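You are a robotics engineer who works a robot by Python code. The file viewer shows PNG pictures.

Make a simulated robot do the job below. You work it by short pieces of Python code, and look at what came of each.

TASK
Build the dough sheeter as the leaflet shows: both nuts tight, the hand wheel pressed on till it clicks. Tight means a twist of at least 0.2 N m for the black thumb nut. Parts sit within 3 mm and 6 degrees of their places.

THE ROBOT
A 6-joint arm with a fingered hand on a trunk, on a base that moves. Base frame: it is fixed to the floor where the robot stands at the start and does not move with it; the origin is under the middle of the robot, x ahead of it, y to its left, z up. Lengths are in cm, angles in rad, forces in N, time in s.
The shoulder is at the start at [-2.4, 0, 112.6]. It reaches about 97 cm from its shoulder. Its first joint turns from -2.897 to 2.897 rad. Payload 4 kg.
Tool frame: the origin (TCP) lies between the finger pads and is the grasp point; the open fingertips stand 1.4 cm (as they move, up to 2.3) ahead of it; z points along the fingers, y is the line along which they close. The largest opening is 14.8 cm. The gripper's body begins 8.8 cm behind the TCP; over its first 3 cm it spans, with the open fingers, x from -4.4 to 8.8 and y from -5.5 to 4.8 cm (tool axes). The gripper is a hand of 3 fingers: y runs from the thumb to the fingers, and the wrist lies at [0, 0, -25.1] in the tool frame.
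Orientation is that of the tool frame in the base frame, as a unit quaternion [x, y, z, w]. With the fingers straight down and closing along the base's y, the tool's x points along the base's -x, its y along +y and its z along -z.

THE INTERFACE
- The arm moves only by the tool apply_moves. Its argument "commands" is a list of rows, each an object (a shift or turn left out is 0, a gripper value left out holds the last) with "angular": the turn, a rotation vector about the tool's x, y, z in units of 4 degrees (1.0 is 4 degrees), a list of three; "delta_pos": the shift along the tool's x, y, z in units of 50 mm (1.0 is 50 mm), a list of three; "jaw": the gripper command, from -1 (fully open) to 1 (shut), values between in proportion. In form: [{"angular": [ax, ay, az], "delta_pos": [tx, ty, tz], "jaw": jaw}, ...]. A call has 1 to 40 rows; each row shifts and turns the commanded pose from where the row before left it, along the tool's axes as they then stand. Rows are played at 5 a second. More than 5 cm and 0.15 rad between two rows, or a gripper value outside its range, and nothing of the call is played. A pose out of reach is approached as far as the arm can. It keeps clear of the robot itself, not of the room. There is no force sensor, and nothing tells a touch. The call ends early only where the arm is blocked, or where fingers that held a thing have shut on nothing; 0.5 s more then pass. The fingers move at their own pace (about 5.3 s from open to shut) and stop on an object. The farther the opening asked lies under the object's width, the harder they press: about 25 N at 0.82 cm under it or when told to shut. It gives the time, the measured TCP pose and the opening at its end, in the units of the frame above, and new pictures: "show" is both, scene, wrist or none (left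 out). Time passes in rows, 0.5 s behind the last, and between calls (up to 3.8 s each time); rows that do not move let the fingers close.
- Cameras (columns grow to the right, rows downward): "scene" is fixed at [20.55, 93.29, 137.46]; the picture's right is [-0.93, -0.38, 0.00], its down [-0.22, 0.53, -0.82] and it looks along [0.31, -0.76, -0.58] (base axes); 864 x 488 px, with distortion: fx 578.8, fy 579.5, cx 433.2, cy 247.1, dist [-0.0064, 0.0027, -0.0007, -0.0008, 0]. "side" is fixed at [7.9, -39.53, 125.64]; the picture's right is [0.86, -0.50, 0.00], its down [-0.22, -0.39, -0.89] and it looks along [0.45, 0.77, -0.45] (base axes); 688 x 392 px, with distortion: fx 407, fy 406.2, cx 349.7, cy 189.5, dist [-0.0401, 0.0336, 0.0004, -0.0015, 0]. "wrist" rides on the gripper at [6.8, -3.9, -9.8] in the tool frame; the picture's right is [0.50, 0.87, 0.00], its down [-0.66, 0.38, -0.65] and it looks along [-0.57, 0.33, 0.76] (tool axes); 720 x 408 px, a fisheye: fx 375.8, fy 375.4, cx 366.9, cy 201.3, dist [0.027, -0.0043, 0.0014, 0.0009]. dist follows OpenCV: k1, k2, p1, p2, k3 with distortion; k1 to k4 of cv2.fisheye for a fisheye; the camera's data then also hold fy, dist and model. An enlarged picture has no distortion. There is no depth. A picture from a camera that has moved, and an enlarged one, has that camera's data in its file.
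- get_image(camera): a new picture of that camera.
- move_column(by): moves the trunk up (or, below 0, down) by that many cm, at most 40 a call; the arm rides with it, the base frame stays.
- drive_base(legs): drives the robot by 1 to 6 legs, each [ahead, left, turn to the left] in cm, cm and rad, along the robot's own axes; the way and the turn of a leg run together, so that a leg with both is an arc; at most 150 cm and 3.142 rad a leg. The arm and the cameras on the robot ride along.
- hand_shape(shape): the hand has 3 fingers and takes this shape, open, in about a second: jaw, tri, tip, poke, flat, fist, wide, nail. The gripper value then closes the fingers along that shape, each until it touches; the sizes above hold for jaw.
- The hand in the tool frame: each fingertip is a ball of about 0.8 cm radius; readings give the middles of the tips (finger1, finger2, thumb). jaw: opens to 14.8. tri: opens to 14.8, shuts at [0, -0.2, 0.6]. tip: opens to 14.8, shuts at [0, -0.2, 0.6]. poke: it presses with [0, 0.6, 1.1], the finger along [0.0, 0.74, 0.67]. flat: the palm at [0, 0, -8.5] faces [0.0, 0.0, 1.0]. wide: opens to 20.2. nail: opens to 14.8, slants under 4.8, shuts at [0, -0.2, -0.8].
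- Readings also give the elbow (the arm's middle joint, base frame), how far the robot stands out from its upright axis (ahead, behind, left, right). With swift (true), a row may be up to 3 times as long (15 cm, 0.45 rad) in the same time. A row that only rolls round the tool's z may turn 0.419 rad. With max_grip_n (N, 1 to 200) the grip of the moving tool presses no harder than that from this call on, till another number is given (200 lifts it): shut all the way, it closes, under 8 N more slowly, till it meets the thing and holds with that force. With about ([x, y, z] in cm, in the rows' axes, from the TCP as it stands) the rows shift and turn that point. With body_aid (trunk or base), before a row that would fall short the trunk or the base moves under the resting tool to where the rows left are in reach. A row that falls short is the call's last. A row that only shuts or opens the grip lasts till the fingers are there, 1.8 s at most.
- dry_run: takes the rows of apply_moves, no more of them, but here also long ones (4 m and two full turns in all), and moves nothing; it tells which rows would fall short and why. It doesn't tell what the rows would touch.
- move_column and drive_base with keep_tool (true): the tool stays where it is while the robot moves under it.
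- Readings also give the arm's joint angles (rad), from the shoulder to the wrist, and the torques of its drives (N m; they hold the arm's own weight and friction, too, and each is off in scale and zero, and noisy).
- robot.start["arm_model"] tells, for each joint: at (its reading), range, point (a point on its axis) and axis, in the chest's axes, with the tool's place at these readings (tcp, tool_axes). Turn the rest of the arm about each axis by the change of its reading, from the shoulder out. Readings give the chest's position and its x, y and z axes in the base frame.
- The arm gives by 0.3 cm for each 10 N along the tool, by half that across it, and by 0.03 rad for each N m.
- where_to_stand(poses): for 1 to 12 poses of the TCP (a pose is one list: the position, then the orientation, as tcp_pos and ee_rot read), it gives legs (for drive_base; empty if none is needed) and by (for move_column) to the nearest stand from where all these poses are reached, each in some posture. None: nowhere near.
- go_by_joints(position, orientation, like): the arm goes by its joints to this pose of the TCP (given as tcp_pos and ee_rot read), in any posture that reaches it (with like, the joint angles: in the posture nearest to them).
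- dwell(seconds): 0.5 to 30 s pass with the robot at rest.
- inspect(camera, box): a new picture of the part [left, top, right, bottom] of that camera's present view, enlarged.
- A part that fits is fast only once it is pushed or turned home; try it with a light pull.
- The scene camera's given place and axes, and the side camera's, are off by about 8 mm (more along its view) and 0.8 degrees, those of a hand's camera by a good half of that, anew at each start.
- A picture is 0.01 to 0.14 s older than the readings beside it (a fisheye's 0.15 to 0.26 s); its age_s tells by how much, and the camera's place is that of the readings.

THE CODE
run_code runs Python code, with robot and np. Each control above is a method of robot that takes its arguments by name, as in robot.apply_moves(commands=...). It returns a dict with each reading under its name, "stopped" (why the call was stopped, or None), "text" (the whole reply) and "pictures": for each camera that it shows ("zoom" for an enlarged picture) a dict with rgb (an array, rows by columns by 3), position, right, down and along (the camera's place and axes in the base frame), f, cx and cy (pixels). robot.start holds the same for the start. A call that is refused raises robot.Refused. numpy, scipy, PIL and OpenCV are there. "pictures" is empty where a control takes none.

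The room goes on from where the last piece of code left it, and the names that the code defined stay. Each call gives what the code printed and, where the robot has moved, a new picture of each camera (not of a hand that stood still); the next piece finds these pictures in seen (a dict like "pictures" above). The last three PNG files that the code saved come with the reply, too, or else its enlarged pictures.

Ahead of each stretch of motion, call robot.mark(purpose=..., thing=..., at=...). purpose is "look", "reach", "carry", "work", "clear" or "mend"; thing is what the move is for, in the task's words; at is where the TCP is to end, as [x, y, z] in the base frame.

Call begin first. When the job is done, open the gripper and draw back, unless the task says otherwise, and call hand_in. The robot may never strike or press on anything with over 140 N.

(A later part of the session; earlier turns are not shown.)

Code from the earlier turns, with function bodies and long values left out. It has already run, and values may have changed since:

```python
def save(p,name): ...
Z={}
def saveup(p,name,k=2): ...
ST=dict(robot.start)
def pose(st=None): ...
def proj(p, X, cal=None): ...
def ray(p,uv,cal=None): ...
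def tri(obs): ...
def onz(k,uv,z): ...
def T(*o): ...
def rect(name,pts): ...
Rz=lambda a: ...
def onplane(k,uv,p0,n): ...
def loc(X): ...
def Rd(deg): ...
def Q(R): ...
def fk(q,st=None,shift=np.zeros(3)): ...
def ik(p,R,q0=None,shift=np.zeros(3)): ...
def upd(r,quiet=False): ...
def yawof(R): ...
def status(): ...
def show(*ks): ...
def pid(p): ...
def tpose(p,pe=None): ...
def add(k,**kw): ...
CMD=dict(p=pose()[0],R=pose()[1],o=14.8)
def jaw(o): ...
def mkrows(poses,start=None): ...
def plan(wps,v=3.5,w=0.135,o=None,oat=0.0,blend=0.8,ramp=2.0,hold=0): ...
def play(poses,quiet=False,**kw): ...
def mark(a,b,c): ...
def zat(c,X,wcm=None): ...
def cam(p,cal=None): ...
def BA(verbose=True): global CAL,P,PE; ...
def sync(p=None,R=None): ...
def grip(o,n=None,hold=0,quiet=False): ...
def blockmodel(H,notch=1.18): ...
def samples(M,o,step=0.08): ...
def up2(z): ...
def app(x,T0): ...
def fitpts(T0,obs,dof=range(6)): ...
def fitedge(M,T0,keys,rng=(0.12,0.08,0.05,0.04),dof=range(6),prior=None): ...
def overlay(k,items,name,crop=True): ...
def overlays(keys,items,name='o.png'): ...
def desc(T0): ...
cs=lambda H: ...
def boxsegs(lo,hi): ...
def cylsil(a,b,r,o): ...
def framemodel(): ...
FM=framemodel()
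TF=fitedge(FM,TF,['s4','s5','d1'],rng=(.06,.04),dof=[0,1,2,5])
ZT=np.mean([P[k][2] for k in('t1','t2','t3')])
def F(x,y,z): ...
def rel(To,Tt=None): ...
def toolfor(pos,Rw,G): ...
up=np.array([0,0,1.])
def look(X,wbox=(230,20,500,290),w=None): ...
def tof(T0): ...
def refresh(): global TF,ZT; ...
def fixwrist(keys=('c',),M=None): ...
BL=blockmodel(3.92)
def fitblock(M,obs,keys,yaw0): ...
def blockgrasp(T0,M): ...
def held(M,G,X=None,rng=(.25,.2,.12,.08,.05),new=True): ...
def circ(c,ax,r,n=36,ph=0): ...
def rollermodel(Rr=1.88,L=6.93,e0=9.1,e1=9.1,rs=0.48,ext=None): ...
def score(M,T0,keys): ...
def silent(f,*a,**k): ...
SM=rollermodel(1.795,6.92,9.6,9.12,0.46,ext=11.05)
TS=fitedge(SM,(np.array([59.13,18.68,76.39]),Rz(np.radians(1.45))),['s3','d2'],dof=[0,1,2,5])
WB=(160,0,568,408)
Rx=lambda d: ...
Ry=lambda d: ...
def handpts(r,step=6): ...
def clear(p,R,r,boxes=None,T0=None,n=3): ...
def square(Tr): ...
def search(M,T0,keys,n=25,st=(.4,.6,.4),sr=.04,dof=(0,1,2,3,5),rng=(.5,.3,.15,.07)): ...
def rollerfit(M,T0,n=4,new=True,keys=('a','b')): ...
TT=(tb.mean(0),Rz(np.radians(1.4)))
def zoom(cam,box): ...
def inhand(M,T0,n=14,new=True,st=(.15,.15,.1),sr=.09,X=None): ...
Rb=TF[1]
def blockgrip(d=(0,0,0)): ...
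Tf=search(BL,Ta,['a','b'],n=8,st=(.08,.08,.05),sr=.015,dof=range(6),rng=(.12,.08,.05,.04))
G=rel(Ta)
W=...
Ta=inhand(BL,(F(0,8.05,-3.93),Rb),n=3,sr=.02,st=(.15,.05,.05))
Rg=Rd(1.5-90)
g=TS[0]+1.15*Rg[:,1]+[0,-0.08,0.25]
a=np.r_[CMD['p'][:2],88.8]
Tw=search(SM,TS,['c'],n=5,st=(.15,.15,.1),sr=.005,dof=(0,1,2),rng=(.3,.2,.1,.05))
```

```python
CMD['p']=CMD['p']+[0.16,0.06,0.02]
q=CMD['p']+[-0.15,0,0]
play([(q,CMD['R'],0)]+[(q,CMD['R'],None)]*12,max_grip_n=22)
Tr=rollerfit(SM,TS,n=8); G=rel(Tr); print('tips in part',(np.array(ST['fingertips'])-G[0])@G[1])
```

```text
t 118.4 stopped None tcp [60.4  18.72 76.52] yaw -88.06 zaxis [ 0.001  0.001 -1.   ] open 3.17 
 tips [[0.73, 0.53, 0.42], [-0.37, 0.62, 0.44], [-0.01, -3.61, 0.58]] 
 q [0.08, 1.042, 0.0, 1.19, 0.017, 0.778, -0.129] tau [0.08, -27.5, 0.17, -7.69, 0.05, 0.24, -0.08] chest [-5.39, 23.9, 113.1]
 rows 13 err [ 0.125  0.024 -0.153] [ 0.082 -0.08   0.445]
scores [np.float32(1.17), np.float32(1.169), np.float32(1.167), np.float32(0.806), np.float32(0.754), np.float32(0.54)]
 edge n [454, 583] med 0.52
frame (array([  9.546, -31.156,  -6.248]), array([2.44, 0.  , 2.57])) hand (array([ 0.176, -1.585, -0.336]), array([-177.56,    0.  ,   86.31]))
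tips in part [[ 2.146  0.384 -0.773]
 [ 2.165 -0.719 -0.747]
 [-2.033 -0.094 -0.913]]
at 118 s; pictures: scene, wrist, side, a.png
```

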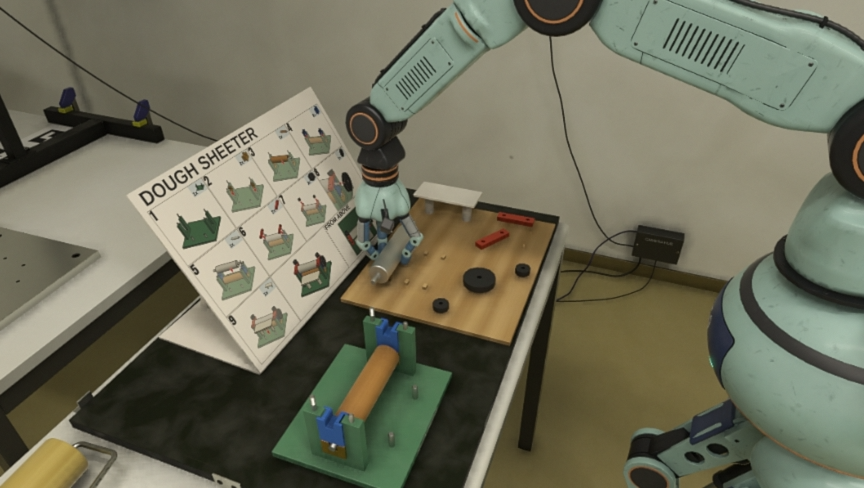

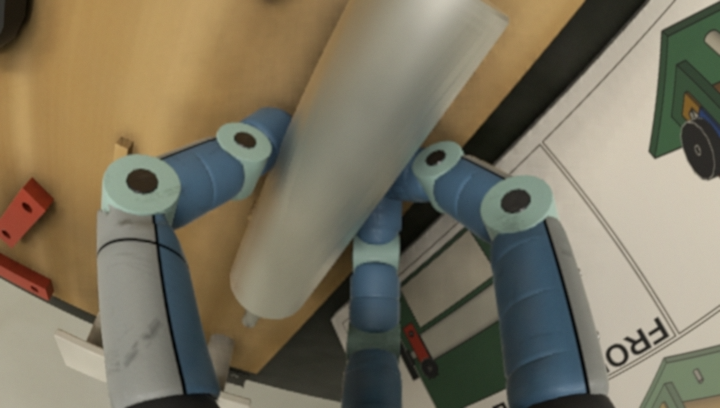

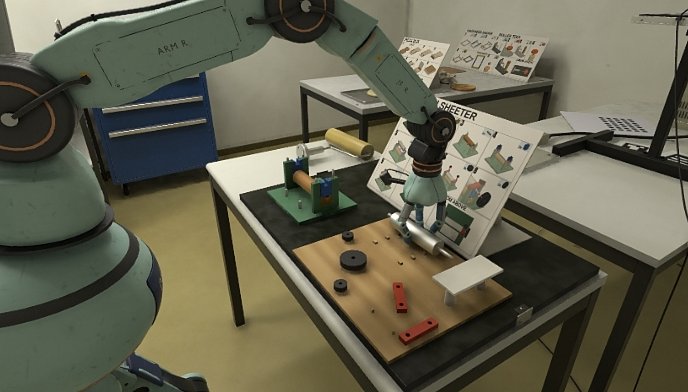

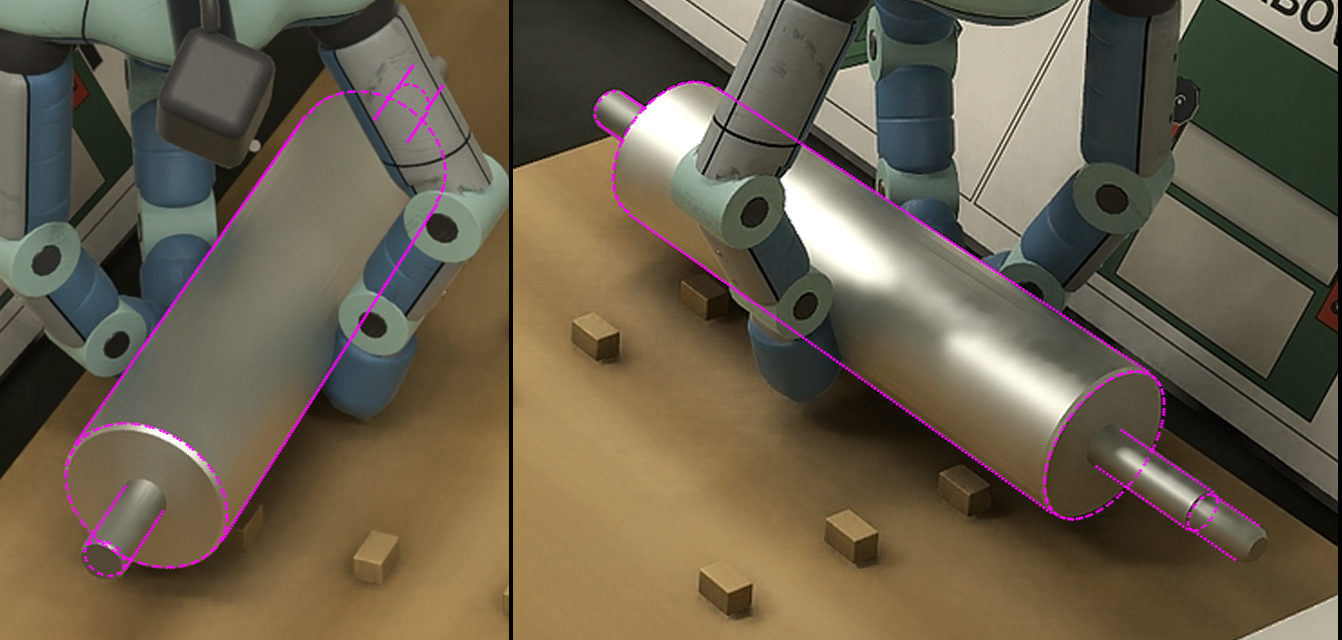

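```python
p1,R1=toolfor(F(0,0.04,2.5),TF[1],G)
mark('carry','steel roller',p1)
r=play(plan([(CMD['p']+[-0.3,0,3],None,1.3),(np.r_[53,26,p1[2]+3.2],R1),(p1+3.0*up,R1),(p1,None,1.2)],v=2.6,blend=0.9,ramp=2.5,hold=2))
Tr=rollerfit(SM,(F(0,0,2.5),TF[1]),n=8)
```

```text
t 124.0 stopped None tcp [49.22 49.15 85.35] yaw -90.65 zaxis [-0.002 -0.044 -0.999] open 3.11 
 tips [[0.61, 0.51, 0.24], [-0.39, 0.5, 0.52], [0.04, -3.77, 0.62]] 
 q [-0.475, 0.775, 0.0, 1.499, -0.141, 0.775, 0.583] tau [-1.43, -25.03, 0.42, -7.32, -0.03, 0.1, -0.05] chest [-5.39, 23.92, 113.1]
 rows 24 err [-0.086 -0.188 -0.084] [-0.078  0.225  0.417]
scores [np.float32(1.013), np.float32(1.013), np.float32(1.013), np.float32(0.765), np.float32(0.717), np.float32(0.661)]
 edge n [508, 509] med 0.5
frame (array([-0.131, -0.258,  2.627]), array([-0.65,  0.  , -1.97])) hand (array([-0.135, -1.696, -0.45 ]), array([-178.21,   -0.08,   88.28]))
at 124 s; pictures: scene, wrist, side, a.png
```

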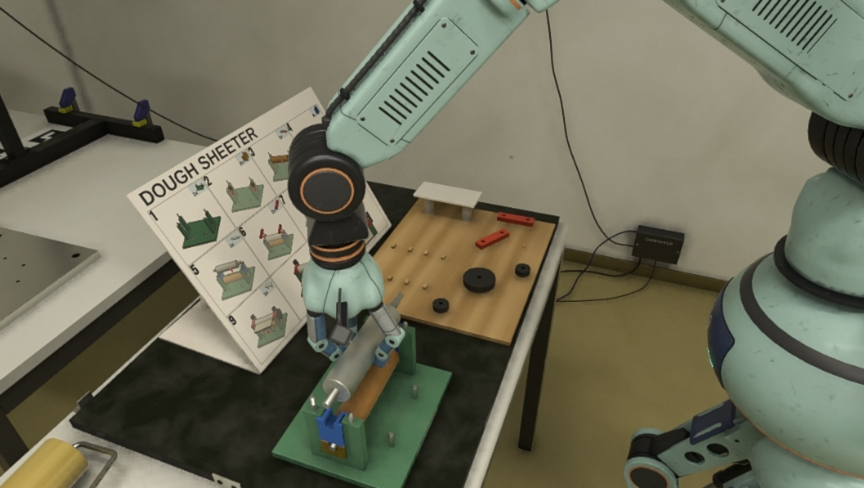

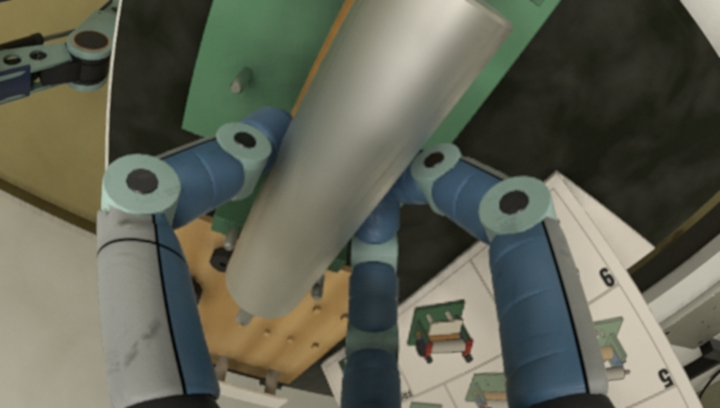

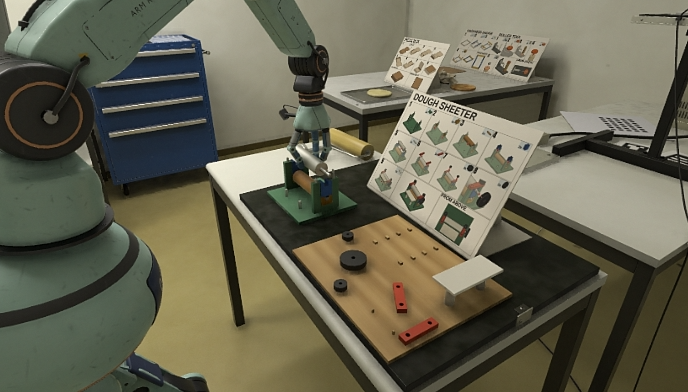

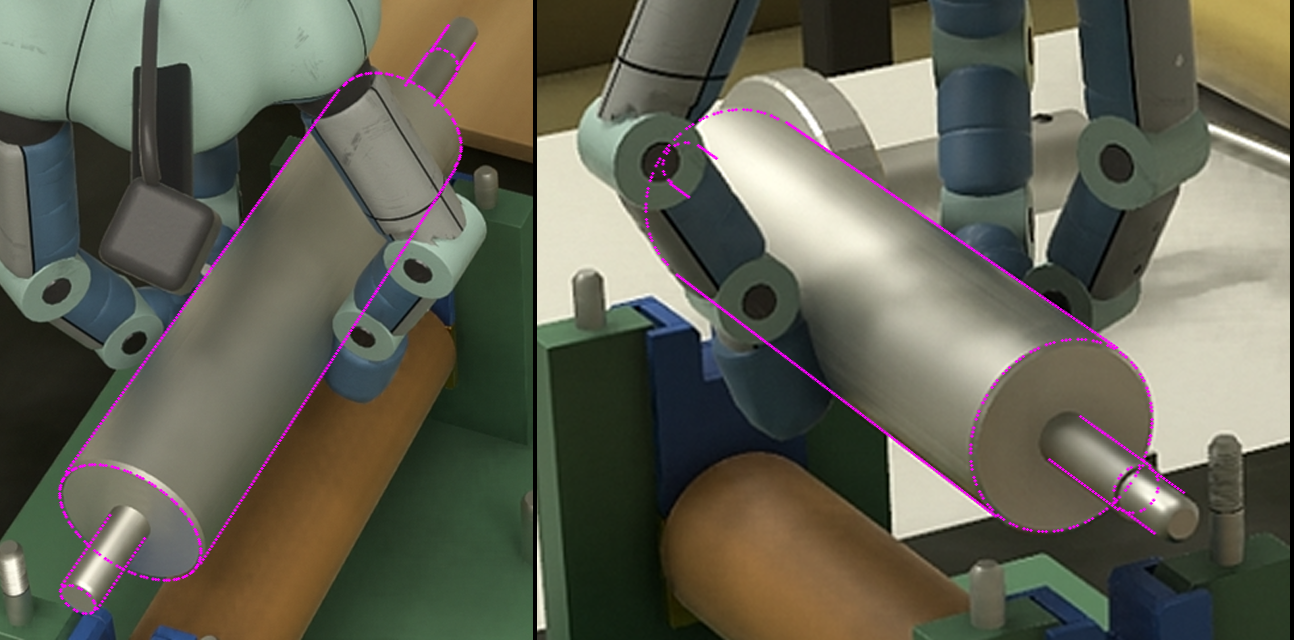

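```python
G=rel(Tr); Rw=TF[1]@Rz(np.radians(-0.35))
W=[toolfor(F(0.01,0.04,1.9),Rw,G)+(0.4,)]
mark('carry','steel roller',W[-1][0])
r=play(plan(W,w=0.03,hold=1))
Tr=rollerfit(SM,(F(0,0,1.9),Rw),n=3)
```

```text
t 125.7 stopped None tcp [49.25 49.47 84.8 ] yaw -89.19 zaxis [ 0.003 -0.031 -1.   ] open 3.11 
 tips [[0.61, 0.51, 0.24], [-0.39, 0.5, 0.52], [0.04, -3.77, 0.62]] 
 q [-0.476, 0.789, 0.0, 1.496, -0.129, 0.757, 0.552] tau [-1.25, -25.13, 0.07, -7.33, 0.09, 0.23, -0.08] chest [-5.4, 23.92, 113.1]
 rows 6 err [-0.18  -0.225  0.092] [-0.002 -0.012  0.257]
scores [np.float32(1.009), np.float32(1.008), np.float32(0.59)]
 edge n [498, 529] med 0.5
frame (array([-0.178,  0.126,  1.98 ]), array([ 0.31,  0.  , -0.32])) hand (array([-0.058, -1.887, -0.533]), array([-177.91,   -0.08,   88.26]))
at 126 s; pictures: scene, wrist, side, a.png
```

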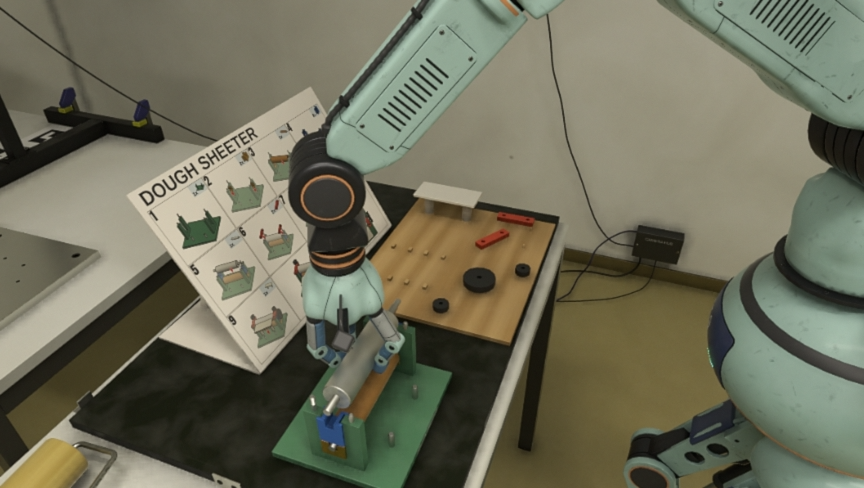

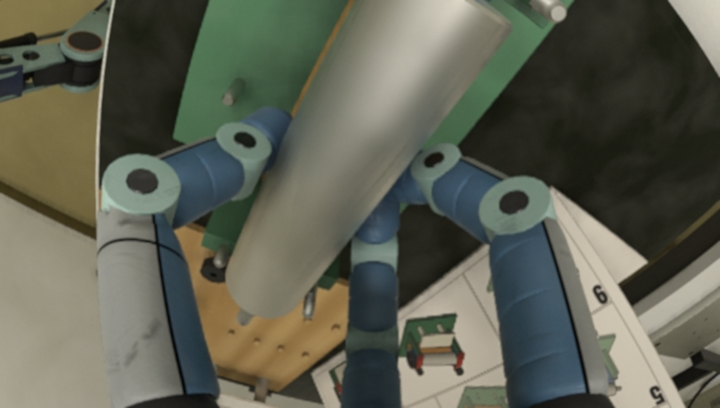

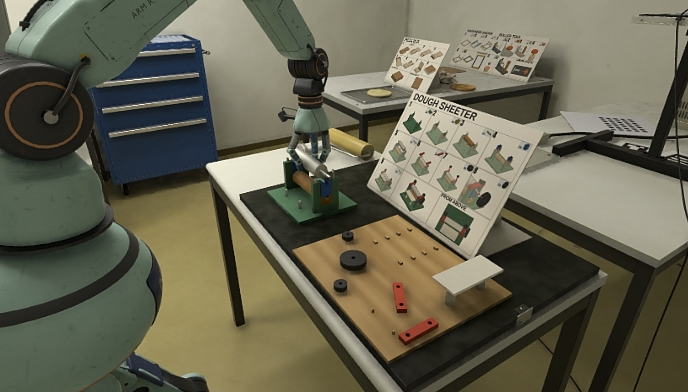

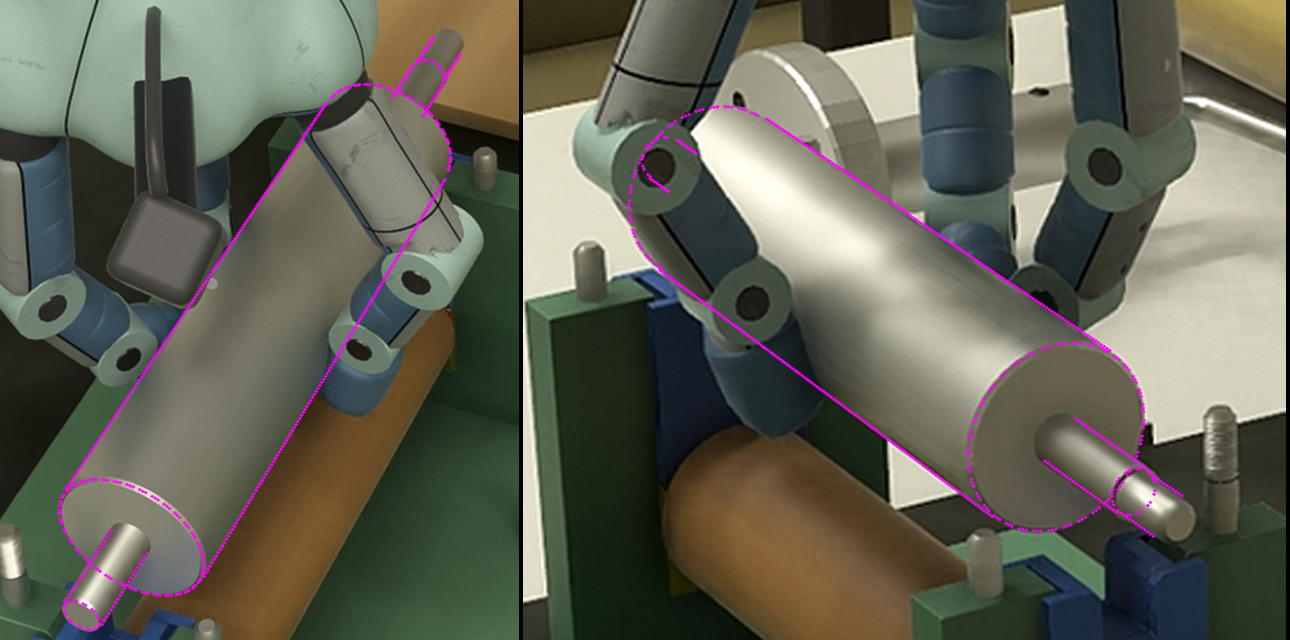

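```python
G=rel(Tr)
W=[toolfor(F(0.01,0.04,1.8),Rw,G)+(0.25,),toolfor(F(0.01,0.04,0.6),Rw,G)+(0.5,)]
mark('carry','steel roller',W[-1][0])
r=play(plan(W,w=0.03,blend=0.3,hold=0))
Tr=rollerfit(SM,(F(0,0,0.6),Rw),n=3)
```

```text
t 127.3 stopped None tcp [49.37 49.39 83.23] yaw -89.35 zaxis [ 0.003 -0.031 -1.   ] open 3.11 
 tips [[0.61, 0.51, 0.24], [-0.39, 0.5, 0.52], [0.04, -3.77, 0.62]] 
 q [-0.471, 0.817, 0.0, 1.487, -0.131, 0.737, 0.55] tau [-1.67, -25.64, -0.36, -7.14, 0.04, 0.15, -0.1] chest [-5.39, 23.92, 113.1]
 rows 6 err [-0.252 -0.224 -0.098] [ 0.305 -0.002  0.122]
scores [np.float32(0.971), np.float32(0.971), np.float32(0.6)]
 edge n [508, 503] med 0.56
frame (array([0.029, 0.028, 0.416]), array([-0.01,  0.  , -0.58])) hand (array([-0.063, -1.868, -0.348]), array([-177.91,   -0.09,   88.49]))
at 127 s; pictures: scene, wrist, side, a.png
```

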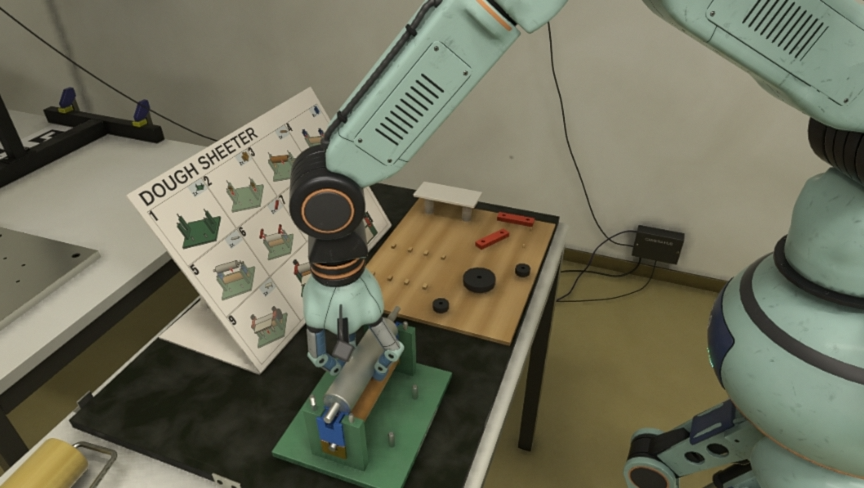

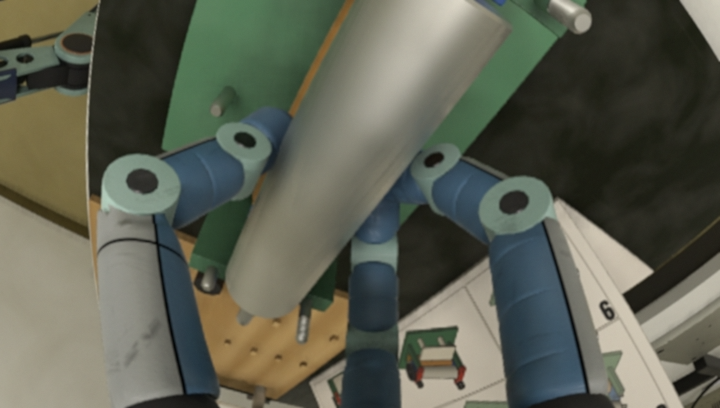

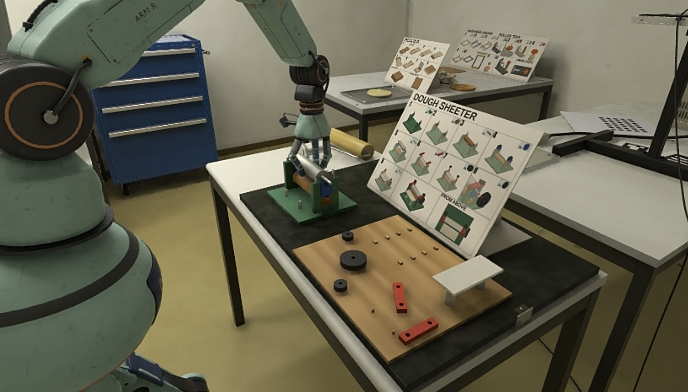

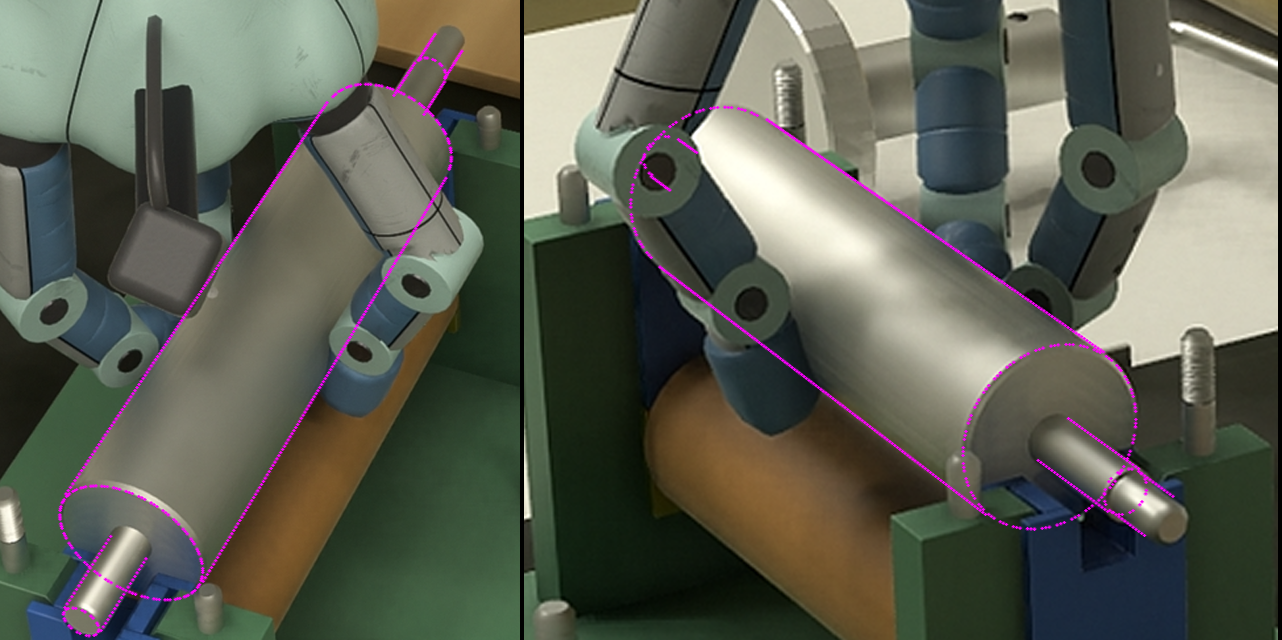

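```python
G=rel(Tr)
W=[toolfor(F(0.01,0.04,-0.78),Rw,G)+(0.45,)]
mark('carry','steel roller',W[-1][0])
r=play(plan(W,w=0.03))
Tr=rollerfit(SM,(F(0,0,-0.78),Rw),n=3)
if tof(Tr)[0][2]<-0.6:
    e=CMD['p']+TF[1]@[-0.75,0,0]
    mark('clear','steel roller',e+6*up)
    ps=[(CMD['p']+[0,0,-0.03*(i+1)],CMD['R'],6.8) for i in range(2)]+[(p+[0,0,-.06],R,None) for p,R,_ in plan([(e,None)],v=0.2,ramp=3)]
    r=play(ps); Tr=rollerfit(SM,(F(0,0,-0.8),Rw),n=3)
# caps
for nm,pts in dict(A=[(627,453),(675,496),(454,619),(405,570)],B=[(364,220),(428,219),(461,398),(394,399)]).items(): rect(nm,[onz('d3',uv,P['rA1'][2]) for uv in pts])
print(P['rA1'],P['rA2'],P['rB1'],P['rB2'],ZT,np.linalg.norm(onz('s1',(836,388),P['rB1'][2])-onz('s1',(885,388),P['rB1'][2])),P['peg1'],P['peg2'])
```

```text
t 128.5 stopped None tcp [49.42 49.55 82.12] yaw -89.35 zaxis [ 0.003 -0.031 -1.   ] open 3.11 
 tips [[0.61, 0.51, 0.24], [-0.39, 0.5, 0.52], [0.04, -3.77, 0.62]] 
 q [-0.471, 0.841, 0.0, 1.48, -0.133, 0.721, 0.553] tau [-1.12, -25.95, 0.34, -6.94, -0.05, 0.07, -0.08] chest [-5.39, 23.92, 113.1]
 rows 5 err [-0.182 -0.083 -0.013] [ 0.299 -0.002 -0.113]
scores [np.float32(0.985), np.float32(0.985), np.float32(0.985)]
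 edge n [480, 450] med 0.49
frame (array([ 0.03 ,  0.207, -0.66 ]), array([ 0.06,  0.  , -0.43])) hand (array([ 0.1  , -1.853, -0.474]), array([-177.86,   -0.09,   88.57]))
t 131.7 stopped None tcp [48.73 49.6  82.15] yaw -89.19 zaxis [ 0.003 -0.037 -0.999] open 6.76 
 tips [[3.62, 2.15, 0.66], [-3.58, 2.06, 0.54], [-0.01, -4.15, 0.6]] 
 q [-0.48, 0.829, 0.0, 1.508, -0.148, 0.709, 0.574] tau [-1.34, -22.09, -0.34, -6.33, 0.07, 0.16, -0.1] chest [-5.42, 23.9, 113.1]
 rows 9 err [-0.123  0.001  0.077] [-0.026 -0.001  0.049]
scores [np.float32(1.052), np.float32(1.051), np.float32(1.051)]
 edge n [460, 468] med 0.49
frame (array([ 0.032,  0.139, -0.812]), array([-0.34,  0.  , -0.47])) hand (array([ 0.059, -1.1  , -0.378]), array([-178.26,   -0.1 ,   88.61]))
A [42.387 -2.81  75.608] sides [1.727, 7.091, 1.795, 7.125] yaw [-88.2, -177.2, 92.9, 2.2] z [75.608 75.608 75.608 75.608]
B [44.523  5.392 75.608] sides [1.806, 7.111, 1.733, 7.106] yaw [-29.1, -120.1, 150.7, 60.5] z [75.608 75.608 75.608 75.608]
[44.764 -2.647 75.608] [39.998 -2.871 75.599] [43.361  3.349 75.607] [45.726  7.492 75.61 ] 74.56917117663518 0.7742409120191887 [38.57   5.202 75.333] [38.728 -0.809 75.304]
at 132 s; pictures: scene, wrist, side, a.png
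```

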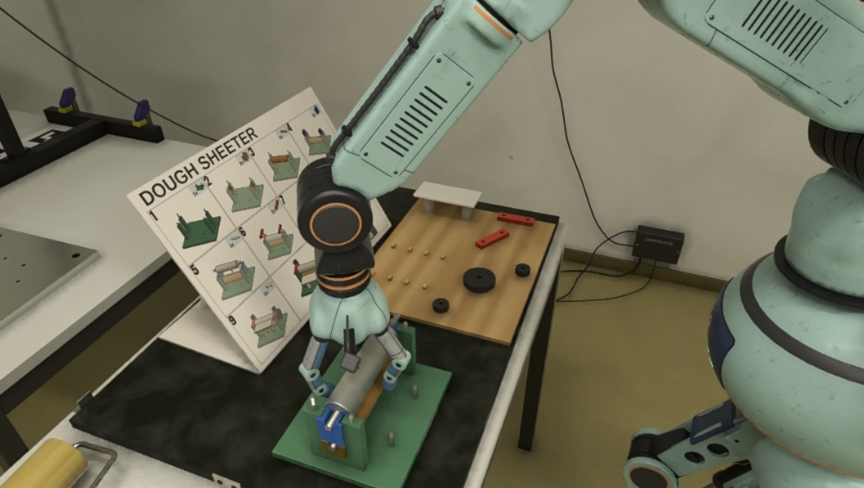

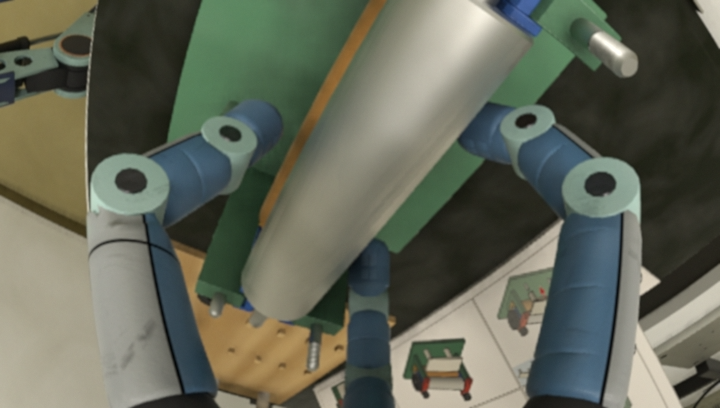

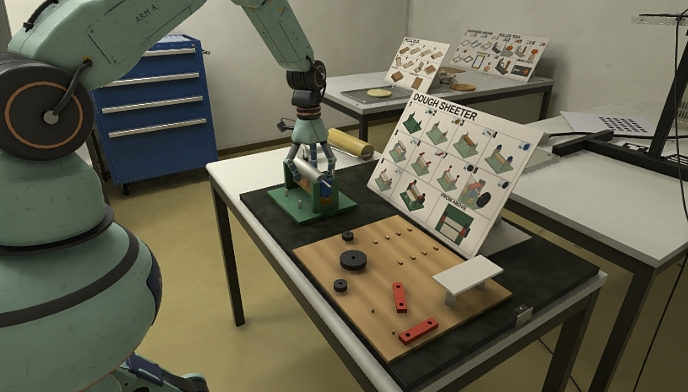

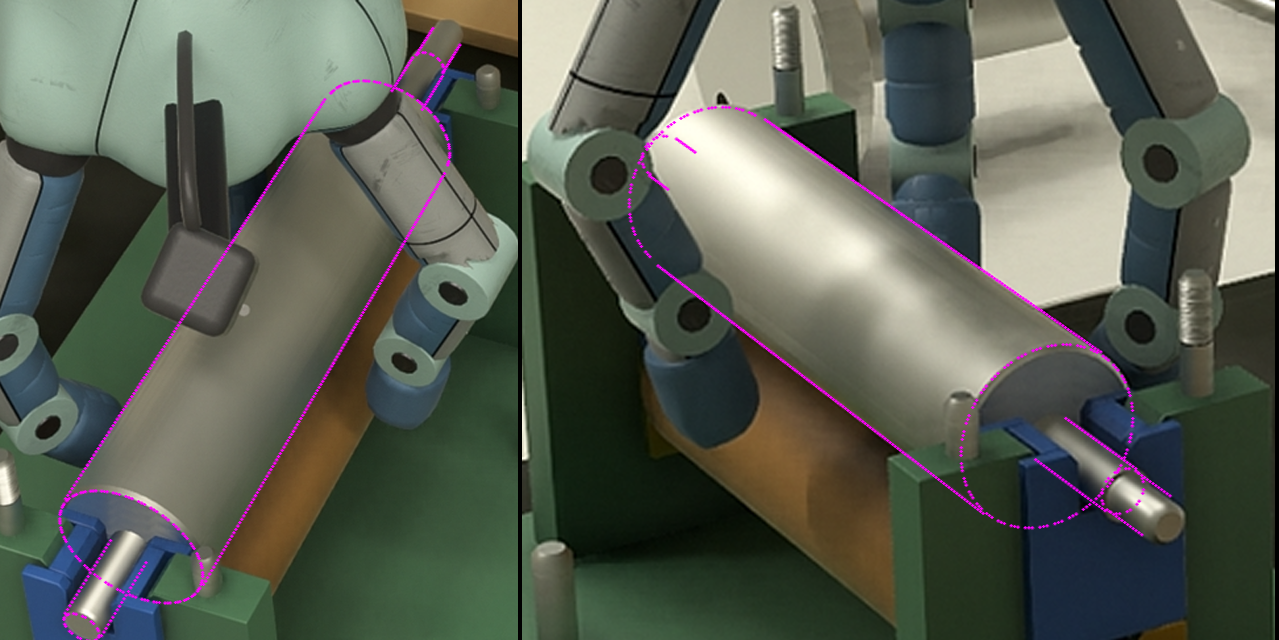

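```python
HC=1.03
CM=dict(S=np.array(boxsegs((-3.555,-.88,0),(3.555,.88,HC))+circ((2.39,0,HC),2,.375,16)+circ((-2.39,0,HC),2,.375,16)),B=np.array([((-3.555,-.88,0),(3.555,.88,HC))]),H=HC)
TA=fitedge(CM,(np.array([42.38,-2.76,ZT]),Rz(np.radians(2.7))),['s1','d3'],dof=[0,1,5]); print(desc(TA))
TB=fitedge(CM,(np.array([44.54,5.42,ZT]),Rz(np.radians(60.3))),['s1','d3'],dof=[0,1,5]); print(desc(TB))
TBOX=[((-6.25,-2.8,-.55),(6.25,2.8,0))]+[((x-.9,-.9,-5.2),(x+.9,.9,0)) for x in(-4,4)]
def capgrasp(T0,endaz_to_psi,d=0,off=2.55):
    yaw=desc(T0)[1][2]; Rg=Rd(yaw+180+d-endaz_to_psi); pin=T0[0]-(off-0.97)*T0[1][:,0]
    return pin-0.97*Rz(np.radians(yaw+d))[:,0]+[0,0,1.42],Rg
for d in(0,4,8,12):
    g,Rg=capgrasp(TB,270,d); print('B',d,yawof(Rg),clear(g,Rg,2.4,TBOX,TT,2))
g,Rg=capgrasp(TA,150); print('A',yawof(Rg),clear(g,Rg,2.5,TBOX,TT,2),ik(g,Rg,[.5,.8,0,1.8,.1,.4,-2.6]))
overlay('d3',[(CM,TA),(CM,TB)],'a.png');
```

```text
edge n [350, 398] med 0.53
(array([42.396, -2.772, 74.569]), array([0.  , 0.  , 2.67]))
 edge n [379, 395] med 0.47
(array([44.548,  5.421, 74.569]), array([ 0.  ,  0.  , 60.33]))
B 0 -29.67000000000002 [('f2 knuckle', -0.28), ('f2 link0', -0.16)]
B 4 -25.670000000000016 [('f2 knuckle', -0.27), ('f2 link0', 0.04)]
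B 8 -21.670000000000016 [('f2 knuckle', -0.1), ('f2 link0', 0.32)]
B 12 -17.670000000000016 [('f2 knuckle', 0.18), ('f2 link0', 0.64)]
A 32.66999999999999 [('f2 knuckle', 5.5), ('f2 link0', 5.93)] (array([ 0.549,  0.843, -0.   ,  1.775,  0.171,  0.416, -2.846]), np.float64(3.265065024521366e-08))
at 132 s; pictures: a.png
```

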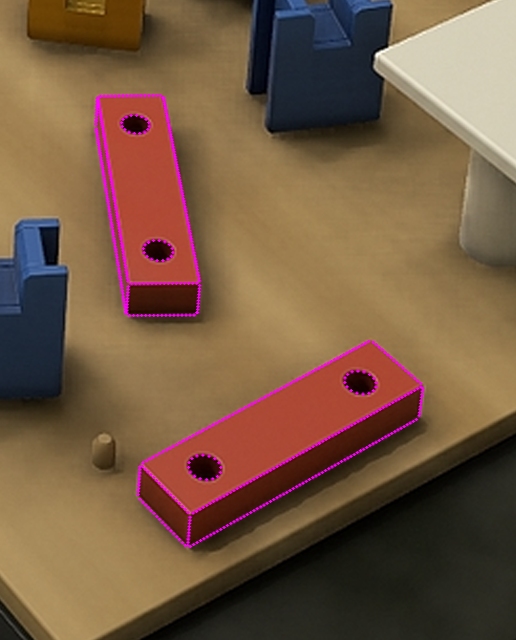

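```python
g,Rg=capgrasp(TA,150)
mark('reach','red cap',g)
a=np.r_[CMD['p'][:2],88.8]
r=play(plan([(a,None,2.0),(np.r_[46.5,34,88.5],Rd(-45),4),(g+5*up,Rg,4),(g+2.0*up,None,2.0),(g+0.35*up,None,1.0)],blend=0.6,o=3.5,oat=0.2,hold=1))
look(TA[0]+[-1,0,1],wbox=(220,0,510,290)); Tw=search(CM,TA,['c'],n=6,st=(.15,.15,.1),sr=.01,dof=(0,1,2,5),rng=(.25,.15,.08,.05)); print(desc(rel(Tw)),desc(rel(TA))); overlay('c',[(CM,Tw)],'a.png',crop=False); saveup(Z['b'],'b.png',1.5)
```

```text
t 137.0 stopped None tcp [39.81 -2.98 76.49] yaw 32.77 zaxis [-0.002  0.001 -1.   ] open 3.54 
 tips [[2.24, 1.29, 0.57], [-2.31, 1.23, 0.65], [0.04, -2.6, 0.56]] 
 q [0.555, 0.833, 0.0, 1.775, 0.166, 0.429, -2.847] tau [1.33, -21.23, 0.15, -4.35, 0.06, -0.02, -0.1] chest [-5.42, 23.9, 113.1]
 rows 26 err [-0.039 -0.089  0.151] [0.078 0.142 0.103]
scores [np.float32(0.841), np.float32(0.841), np.float32(0.841), np.float32(0.841), np.float32(0.662), np.float32(0.661)]
(array([-2.145, -1.289,  1.982]), array([-180.  ,    0.  , -149.59])) (array([-2.208, -1.275,  1.77 ]), array([-180.,    0., -150.]))
at 137 s; pictures: scene, wrist, side, a.png, b.png
```

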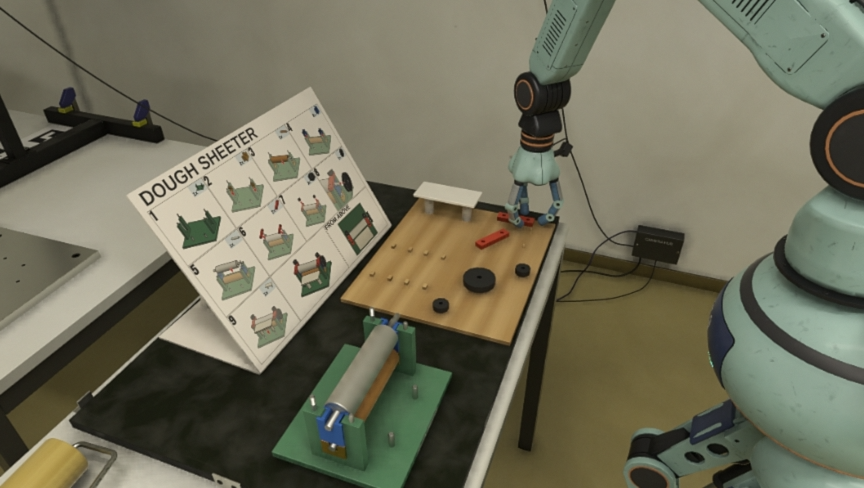

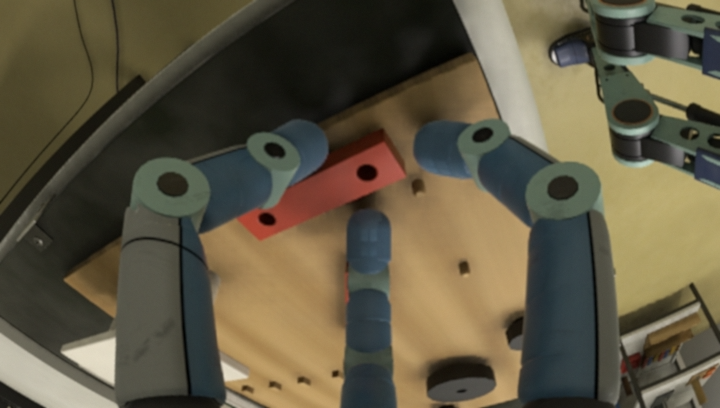

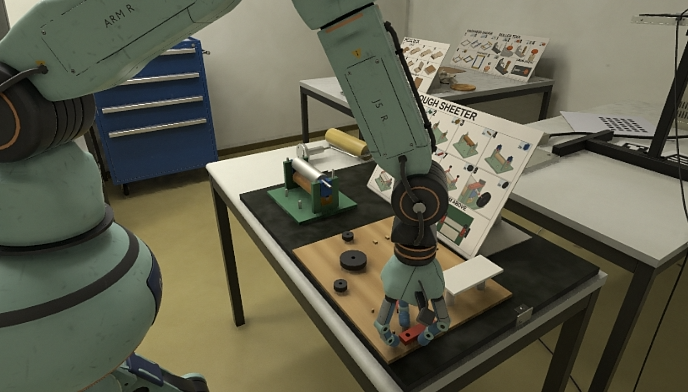

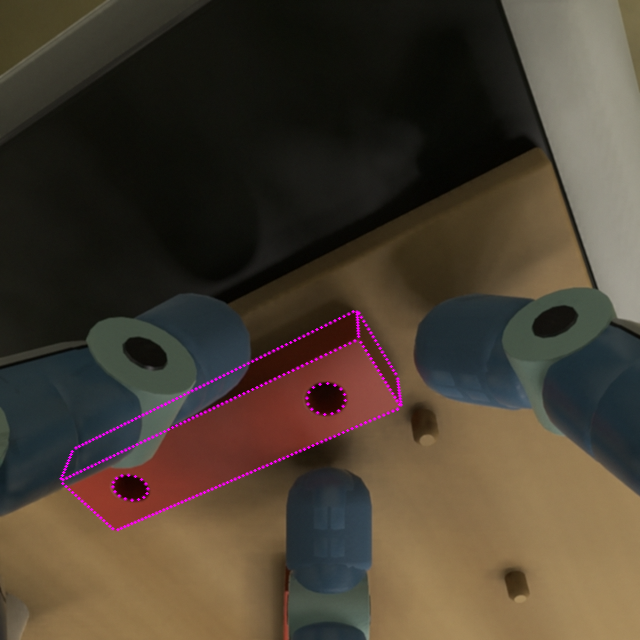

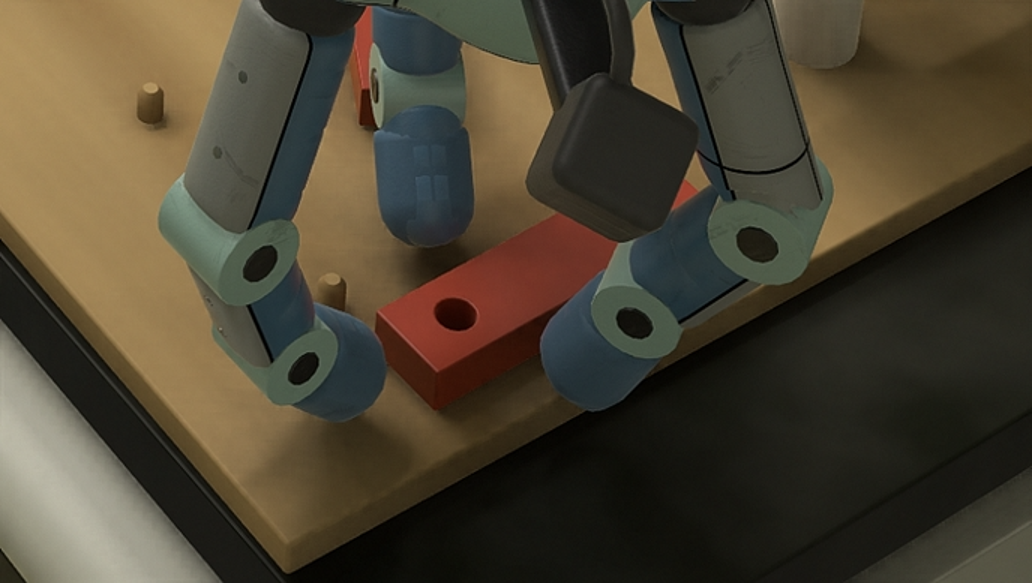

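```python
q=CMD['p']+CMD['R']@np.array([0.03,-0.02,0.52])
play(plan([(q,None)],v=0.4,ramp=1)+[(q,CMD['R'],0)]+[(q,CMD['R'],None)]*4,max_grip_n=6)
CB=(210,10,500,300)
def capfit(T0,n=10,st=(.15,.15,.1),sr=.04):
    look(T0[0]+[-0.5,0,1],wbox=CB); return inhand(CM,T0,n=n,new=False,st=st,sr=sr)
Ta=capfit(TA)
```

```text
t 140.0 stopped None tcp [39.78 -3.17 76.08] yaw 32.77 zaxis [ 0.  0. -1.] open 1.81 
 tips [[1.25, 0.8, 0.57], [-1.5, 0.98, 0.62], [-0.02, -1.62, 0.63]] 
 q [0.555, 0.841, 0.0, 1.773, 0.169, 0.421, -2.852] tau [0.95, -19.4, -0.05, -3.2, -0.05, 0.31, -0.07] chest [-5.42, 23.91, 113.1]
 rows 8 err [-0.055 -0.246  0.261] [0.    0.    0.103]
scores [np.float32(0.603), np.float32(0.603), np.float32(0.603), np.float32(0.603), np.float32(0.603), np.float32(0.603)]
wrist frame (array([ -7.557, -51.828,  -9.082]), array([ 0.77, -0.64, -0.99])) hand (array([-2.455, -1.192,  1.643]), array([-179.23,    0.64, -148.96]))
fixed frame (array([ -7.577, -51.752,  -8.934]), array([0.38, 1.1 , 0.07])) hand (array([-2.476, -1.117,  1.495]), array([-179.62,   -1.1 , -150.02]))
all   frame (array([ -7.514, -51.747,  -8.936]), array([ 0.36,  0.24, -0.37])) hand (array([-2.533, -1.145,  1.497]), array([-179.64,   -0.24, -149.58]))
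tips in part [[-4.251 -0.233  0.911]
 [-1.971  1.314  0.861]
 [-1.93  -1.677  0.87 ]]
at 140 s; pictures: scene, wrist, side
```

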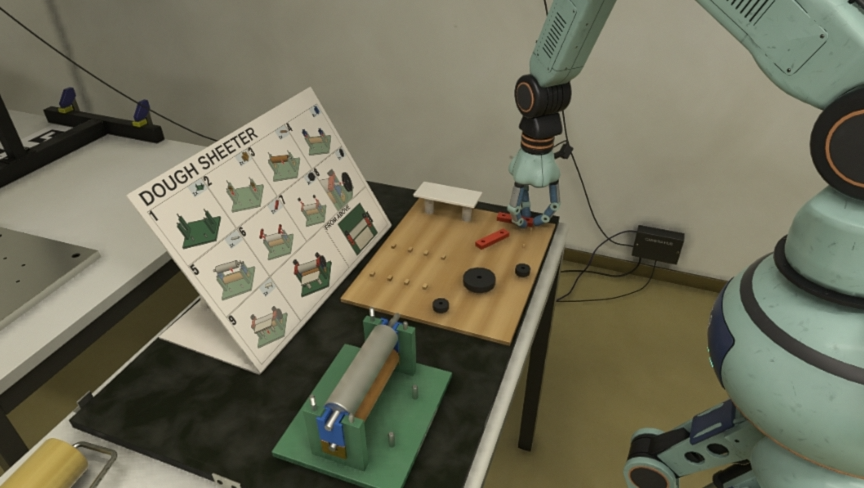

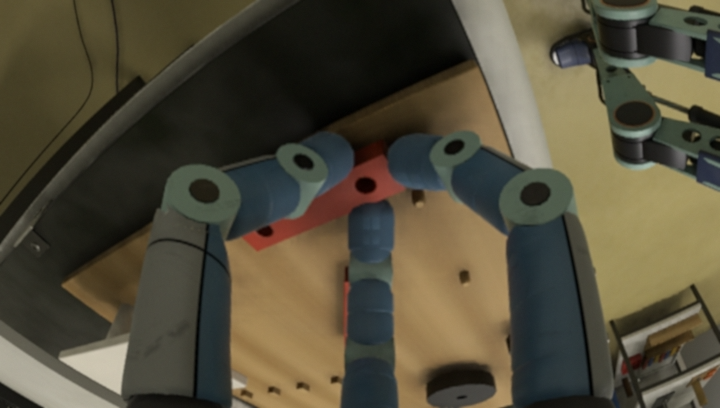

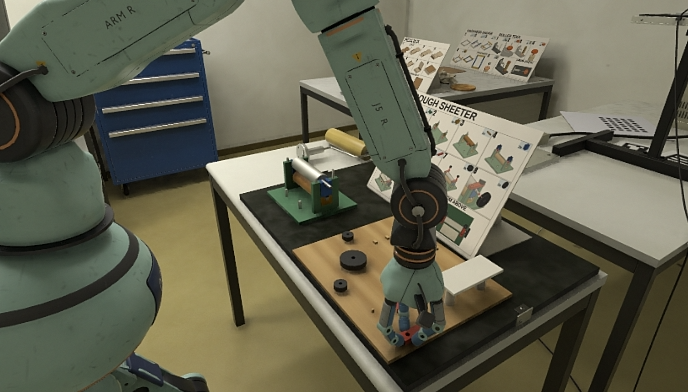

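```python
mark('carry','red cap',CMD['p']+2.2*up)
G=rel(Ta)
r=play(plan([(CMD['p']+2.2*up,None)],v=0.8))
Ta=capfit((CMD['p']+CMD['R']@G[0]+[0,0,.15],CMD['R']@G[1])); saveup(Z['b'],'b.png',1.5)
```

```text
t 141.5 stopped None tcp [39.92 -3.01 78.03] yaw 32.77 zaxis [-0.002  0.001 -1.   ] open 1.78 
 tips [[1.25, 0.8, 0.57], [-1.56, 0.9, 0.61], [-0.02, -1.62, 0.63]] 
 q [0.557, 0.794, 0.0, 1.787, 0.157, 0.454, -2.84] tau [1.35, -21.29, -0.14, -4.36, -0.06, 0.09, -0.01] chest [-5.41, 23.9, 113.1]
 rows 5 err [ 0.085 -0.086  0.011] [0.078 0.142 0.103]
scores [np.float32(0.678), np.float32(0.678), np.float32(0.59), np.float32(0.544), np.float32(0.456), np.float32(0.454)]
wrist frame (array([ -7.575, -51.906,  -6.966]), array([ 1.04,  1.24, -2.66])) hand (array([-2.401, -1.252,  1.727]), array([-178.96,   -1.24, -147.29]))
fixed frame (array([ -7.636, -51.931,  -6.77 ]), array([-0.27,  2.12, -1.5 ])) hand (array([-2.336, -1.243,  1.531]), array([ 179.73,   -2.12, -148.45]))
all   frame (array([ -7.641, -51.927,  -6.77 ]), array([-0.03,  2.23, -1.71])) hand (array([-2.333, -1.236,  1.531]), array([ 179.97,   -2.23, -148.24]))
tips in part [[-4.152 -0.155  0.8  ]
 [-1.816  1.409  0.852]
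 [-1.798 -1.544  0.831]]
at 141 s; pictures: scene, wrist, side, b.png
```

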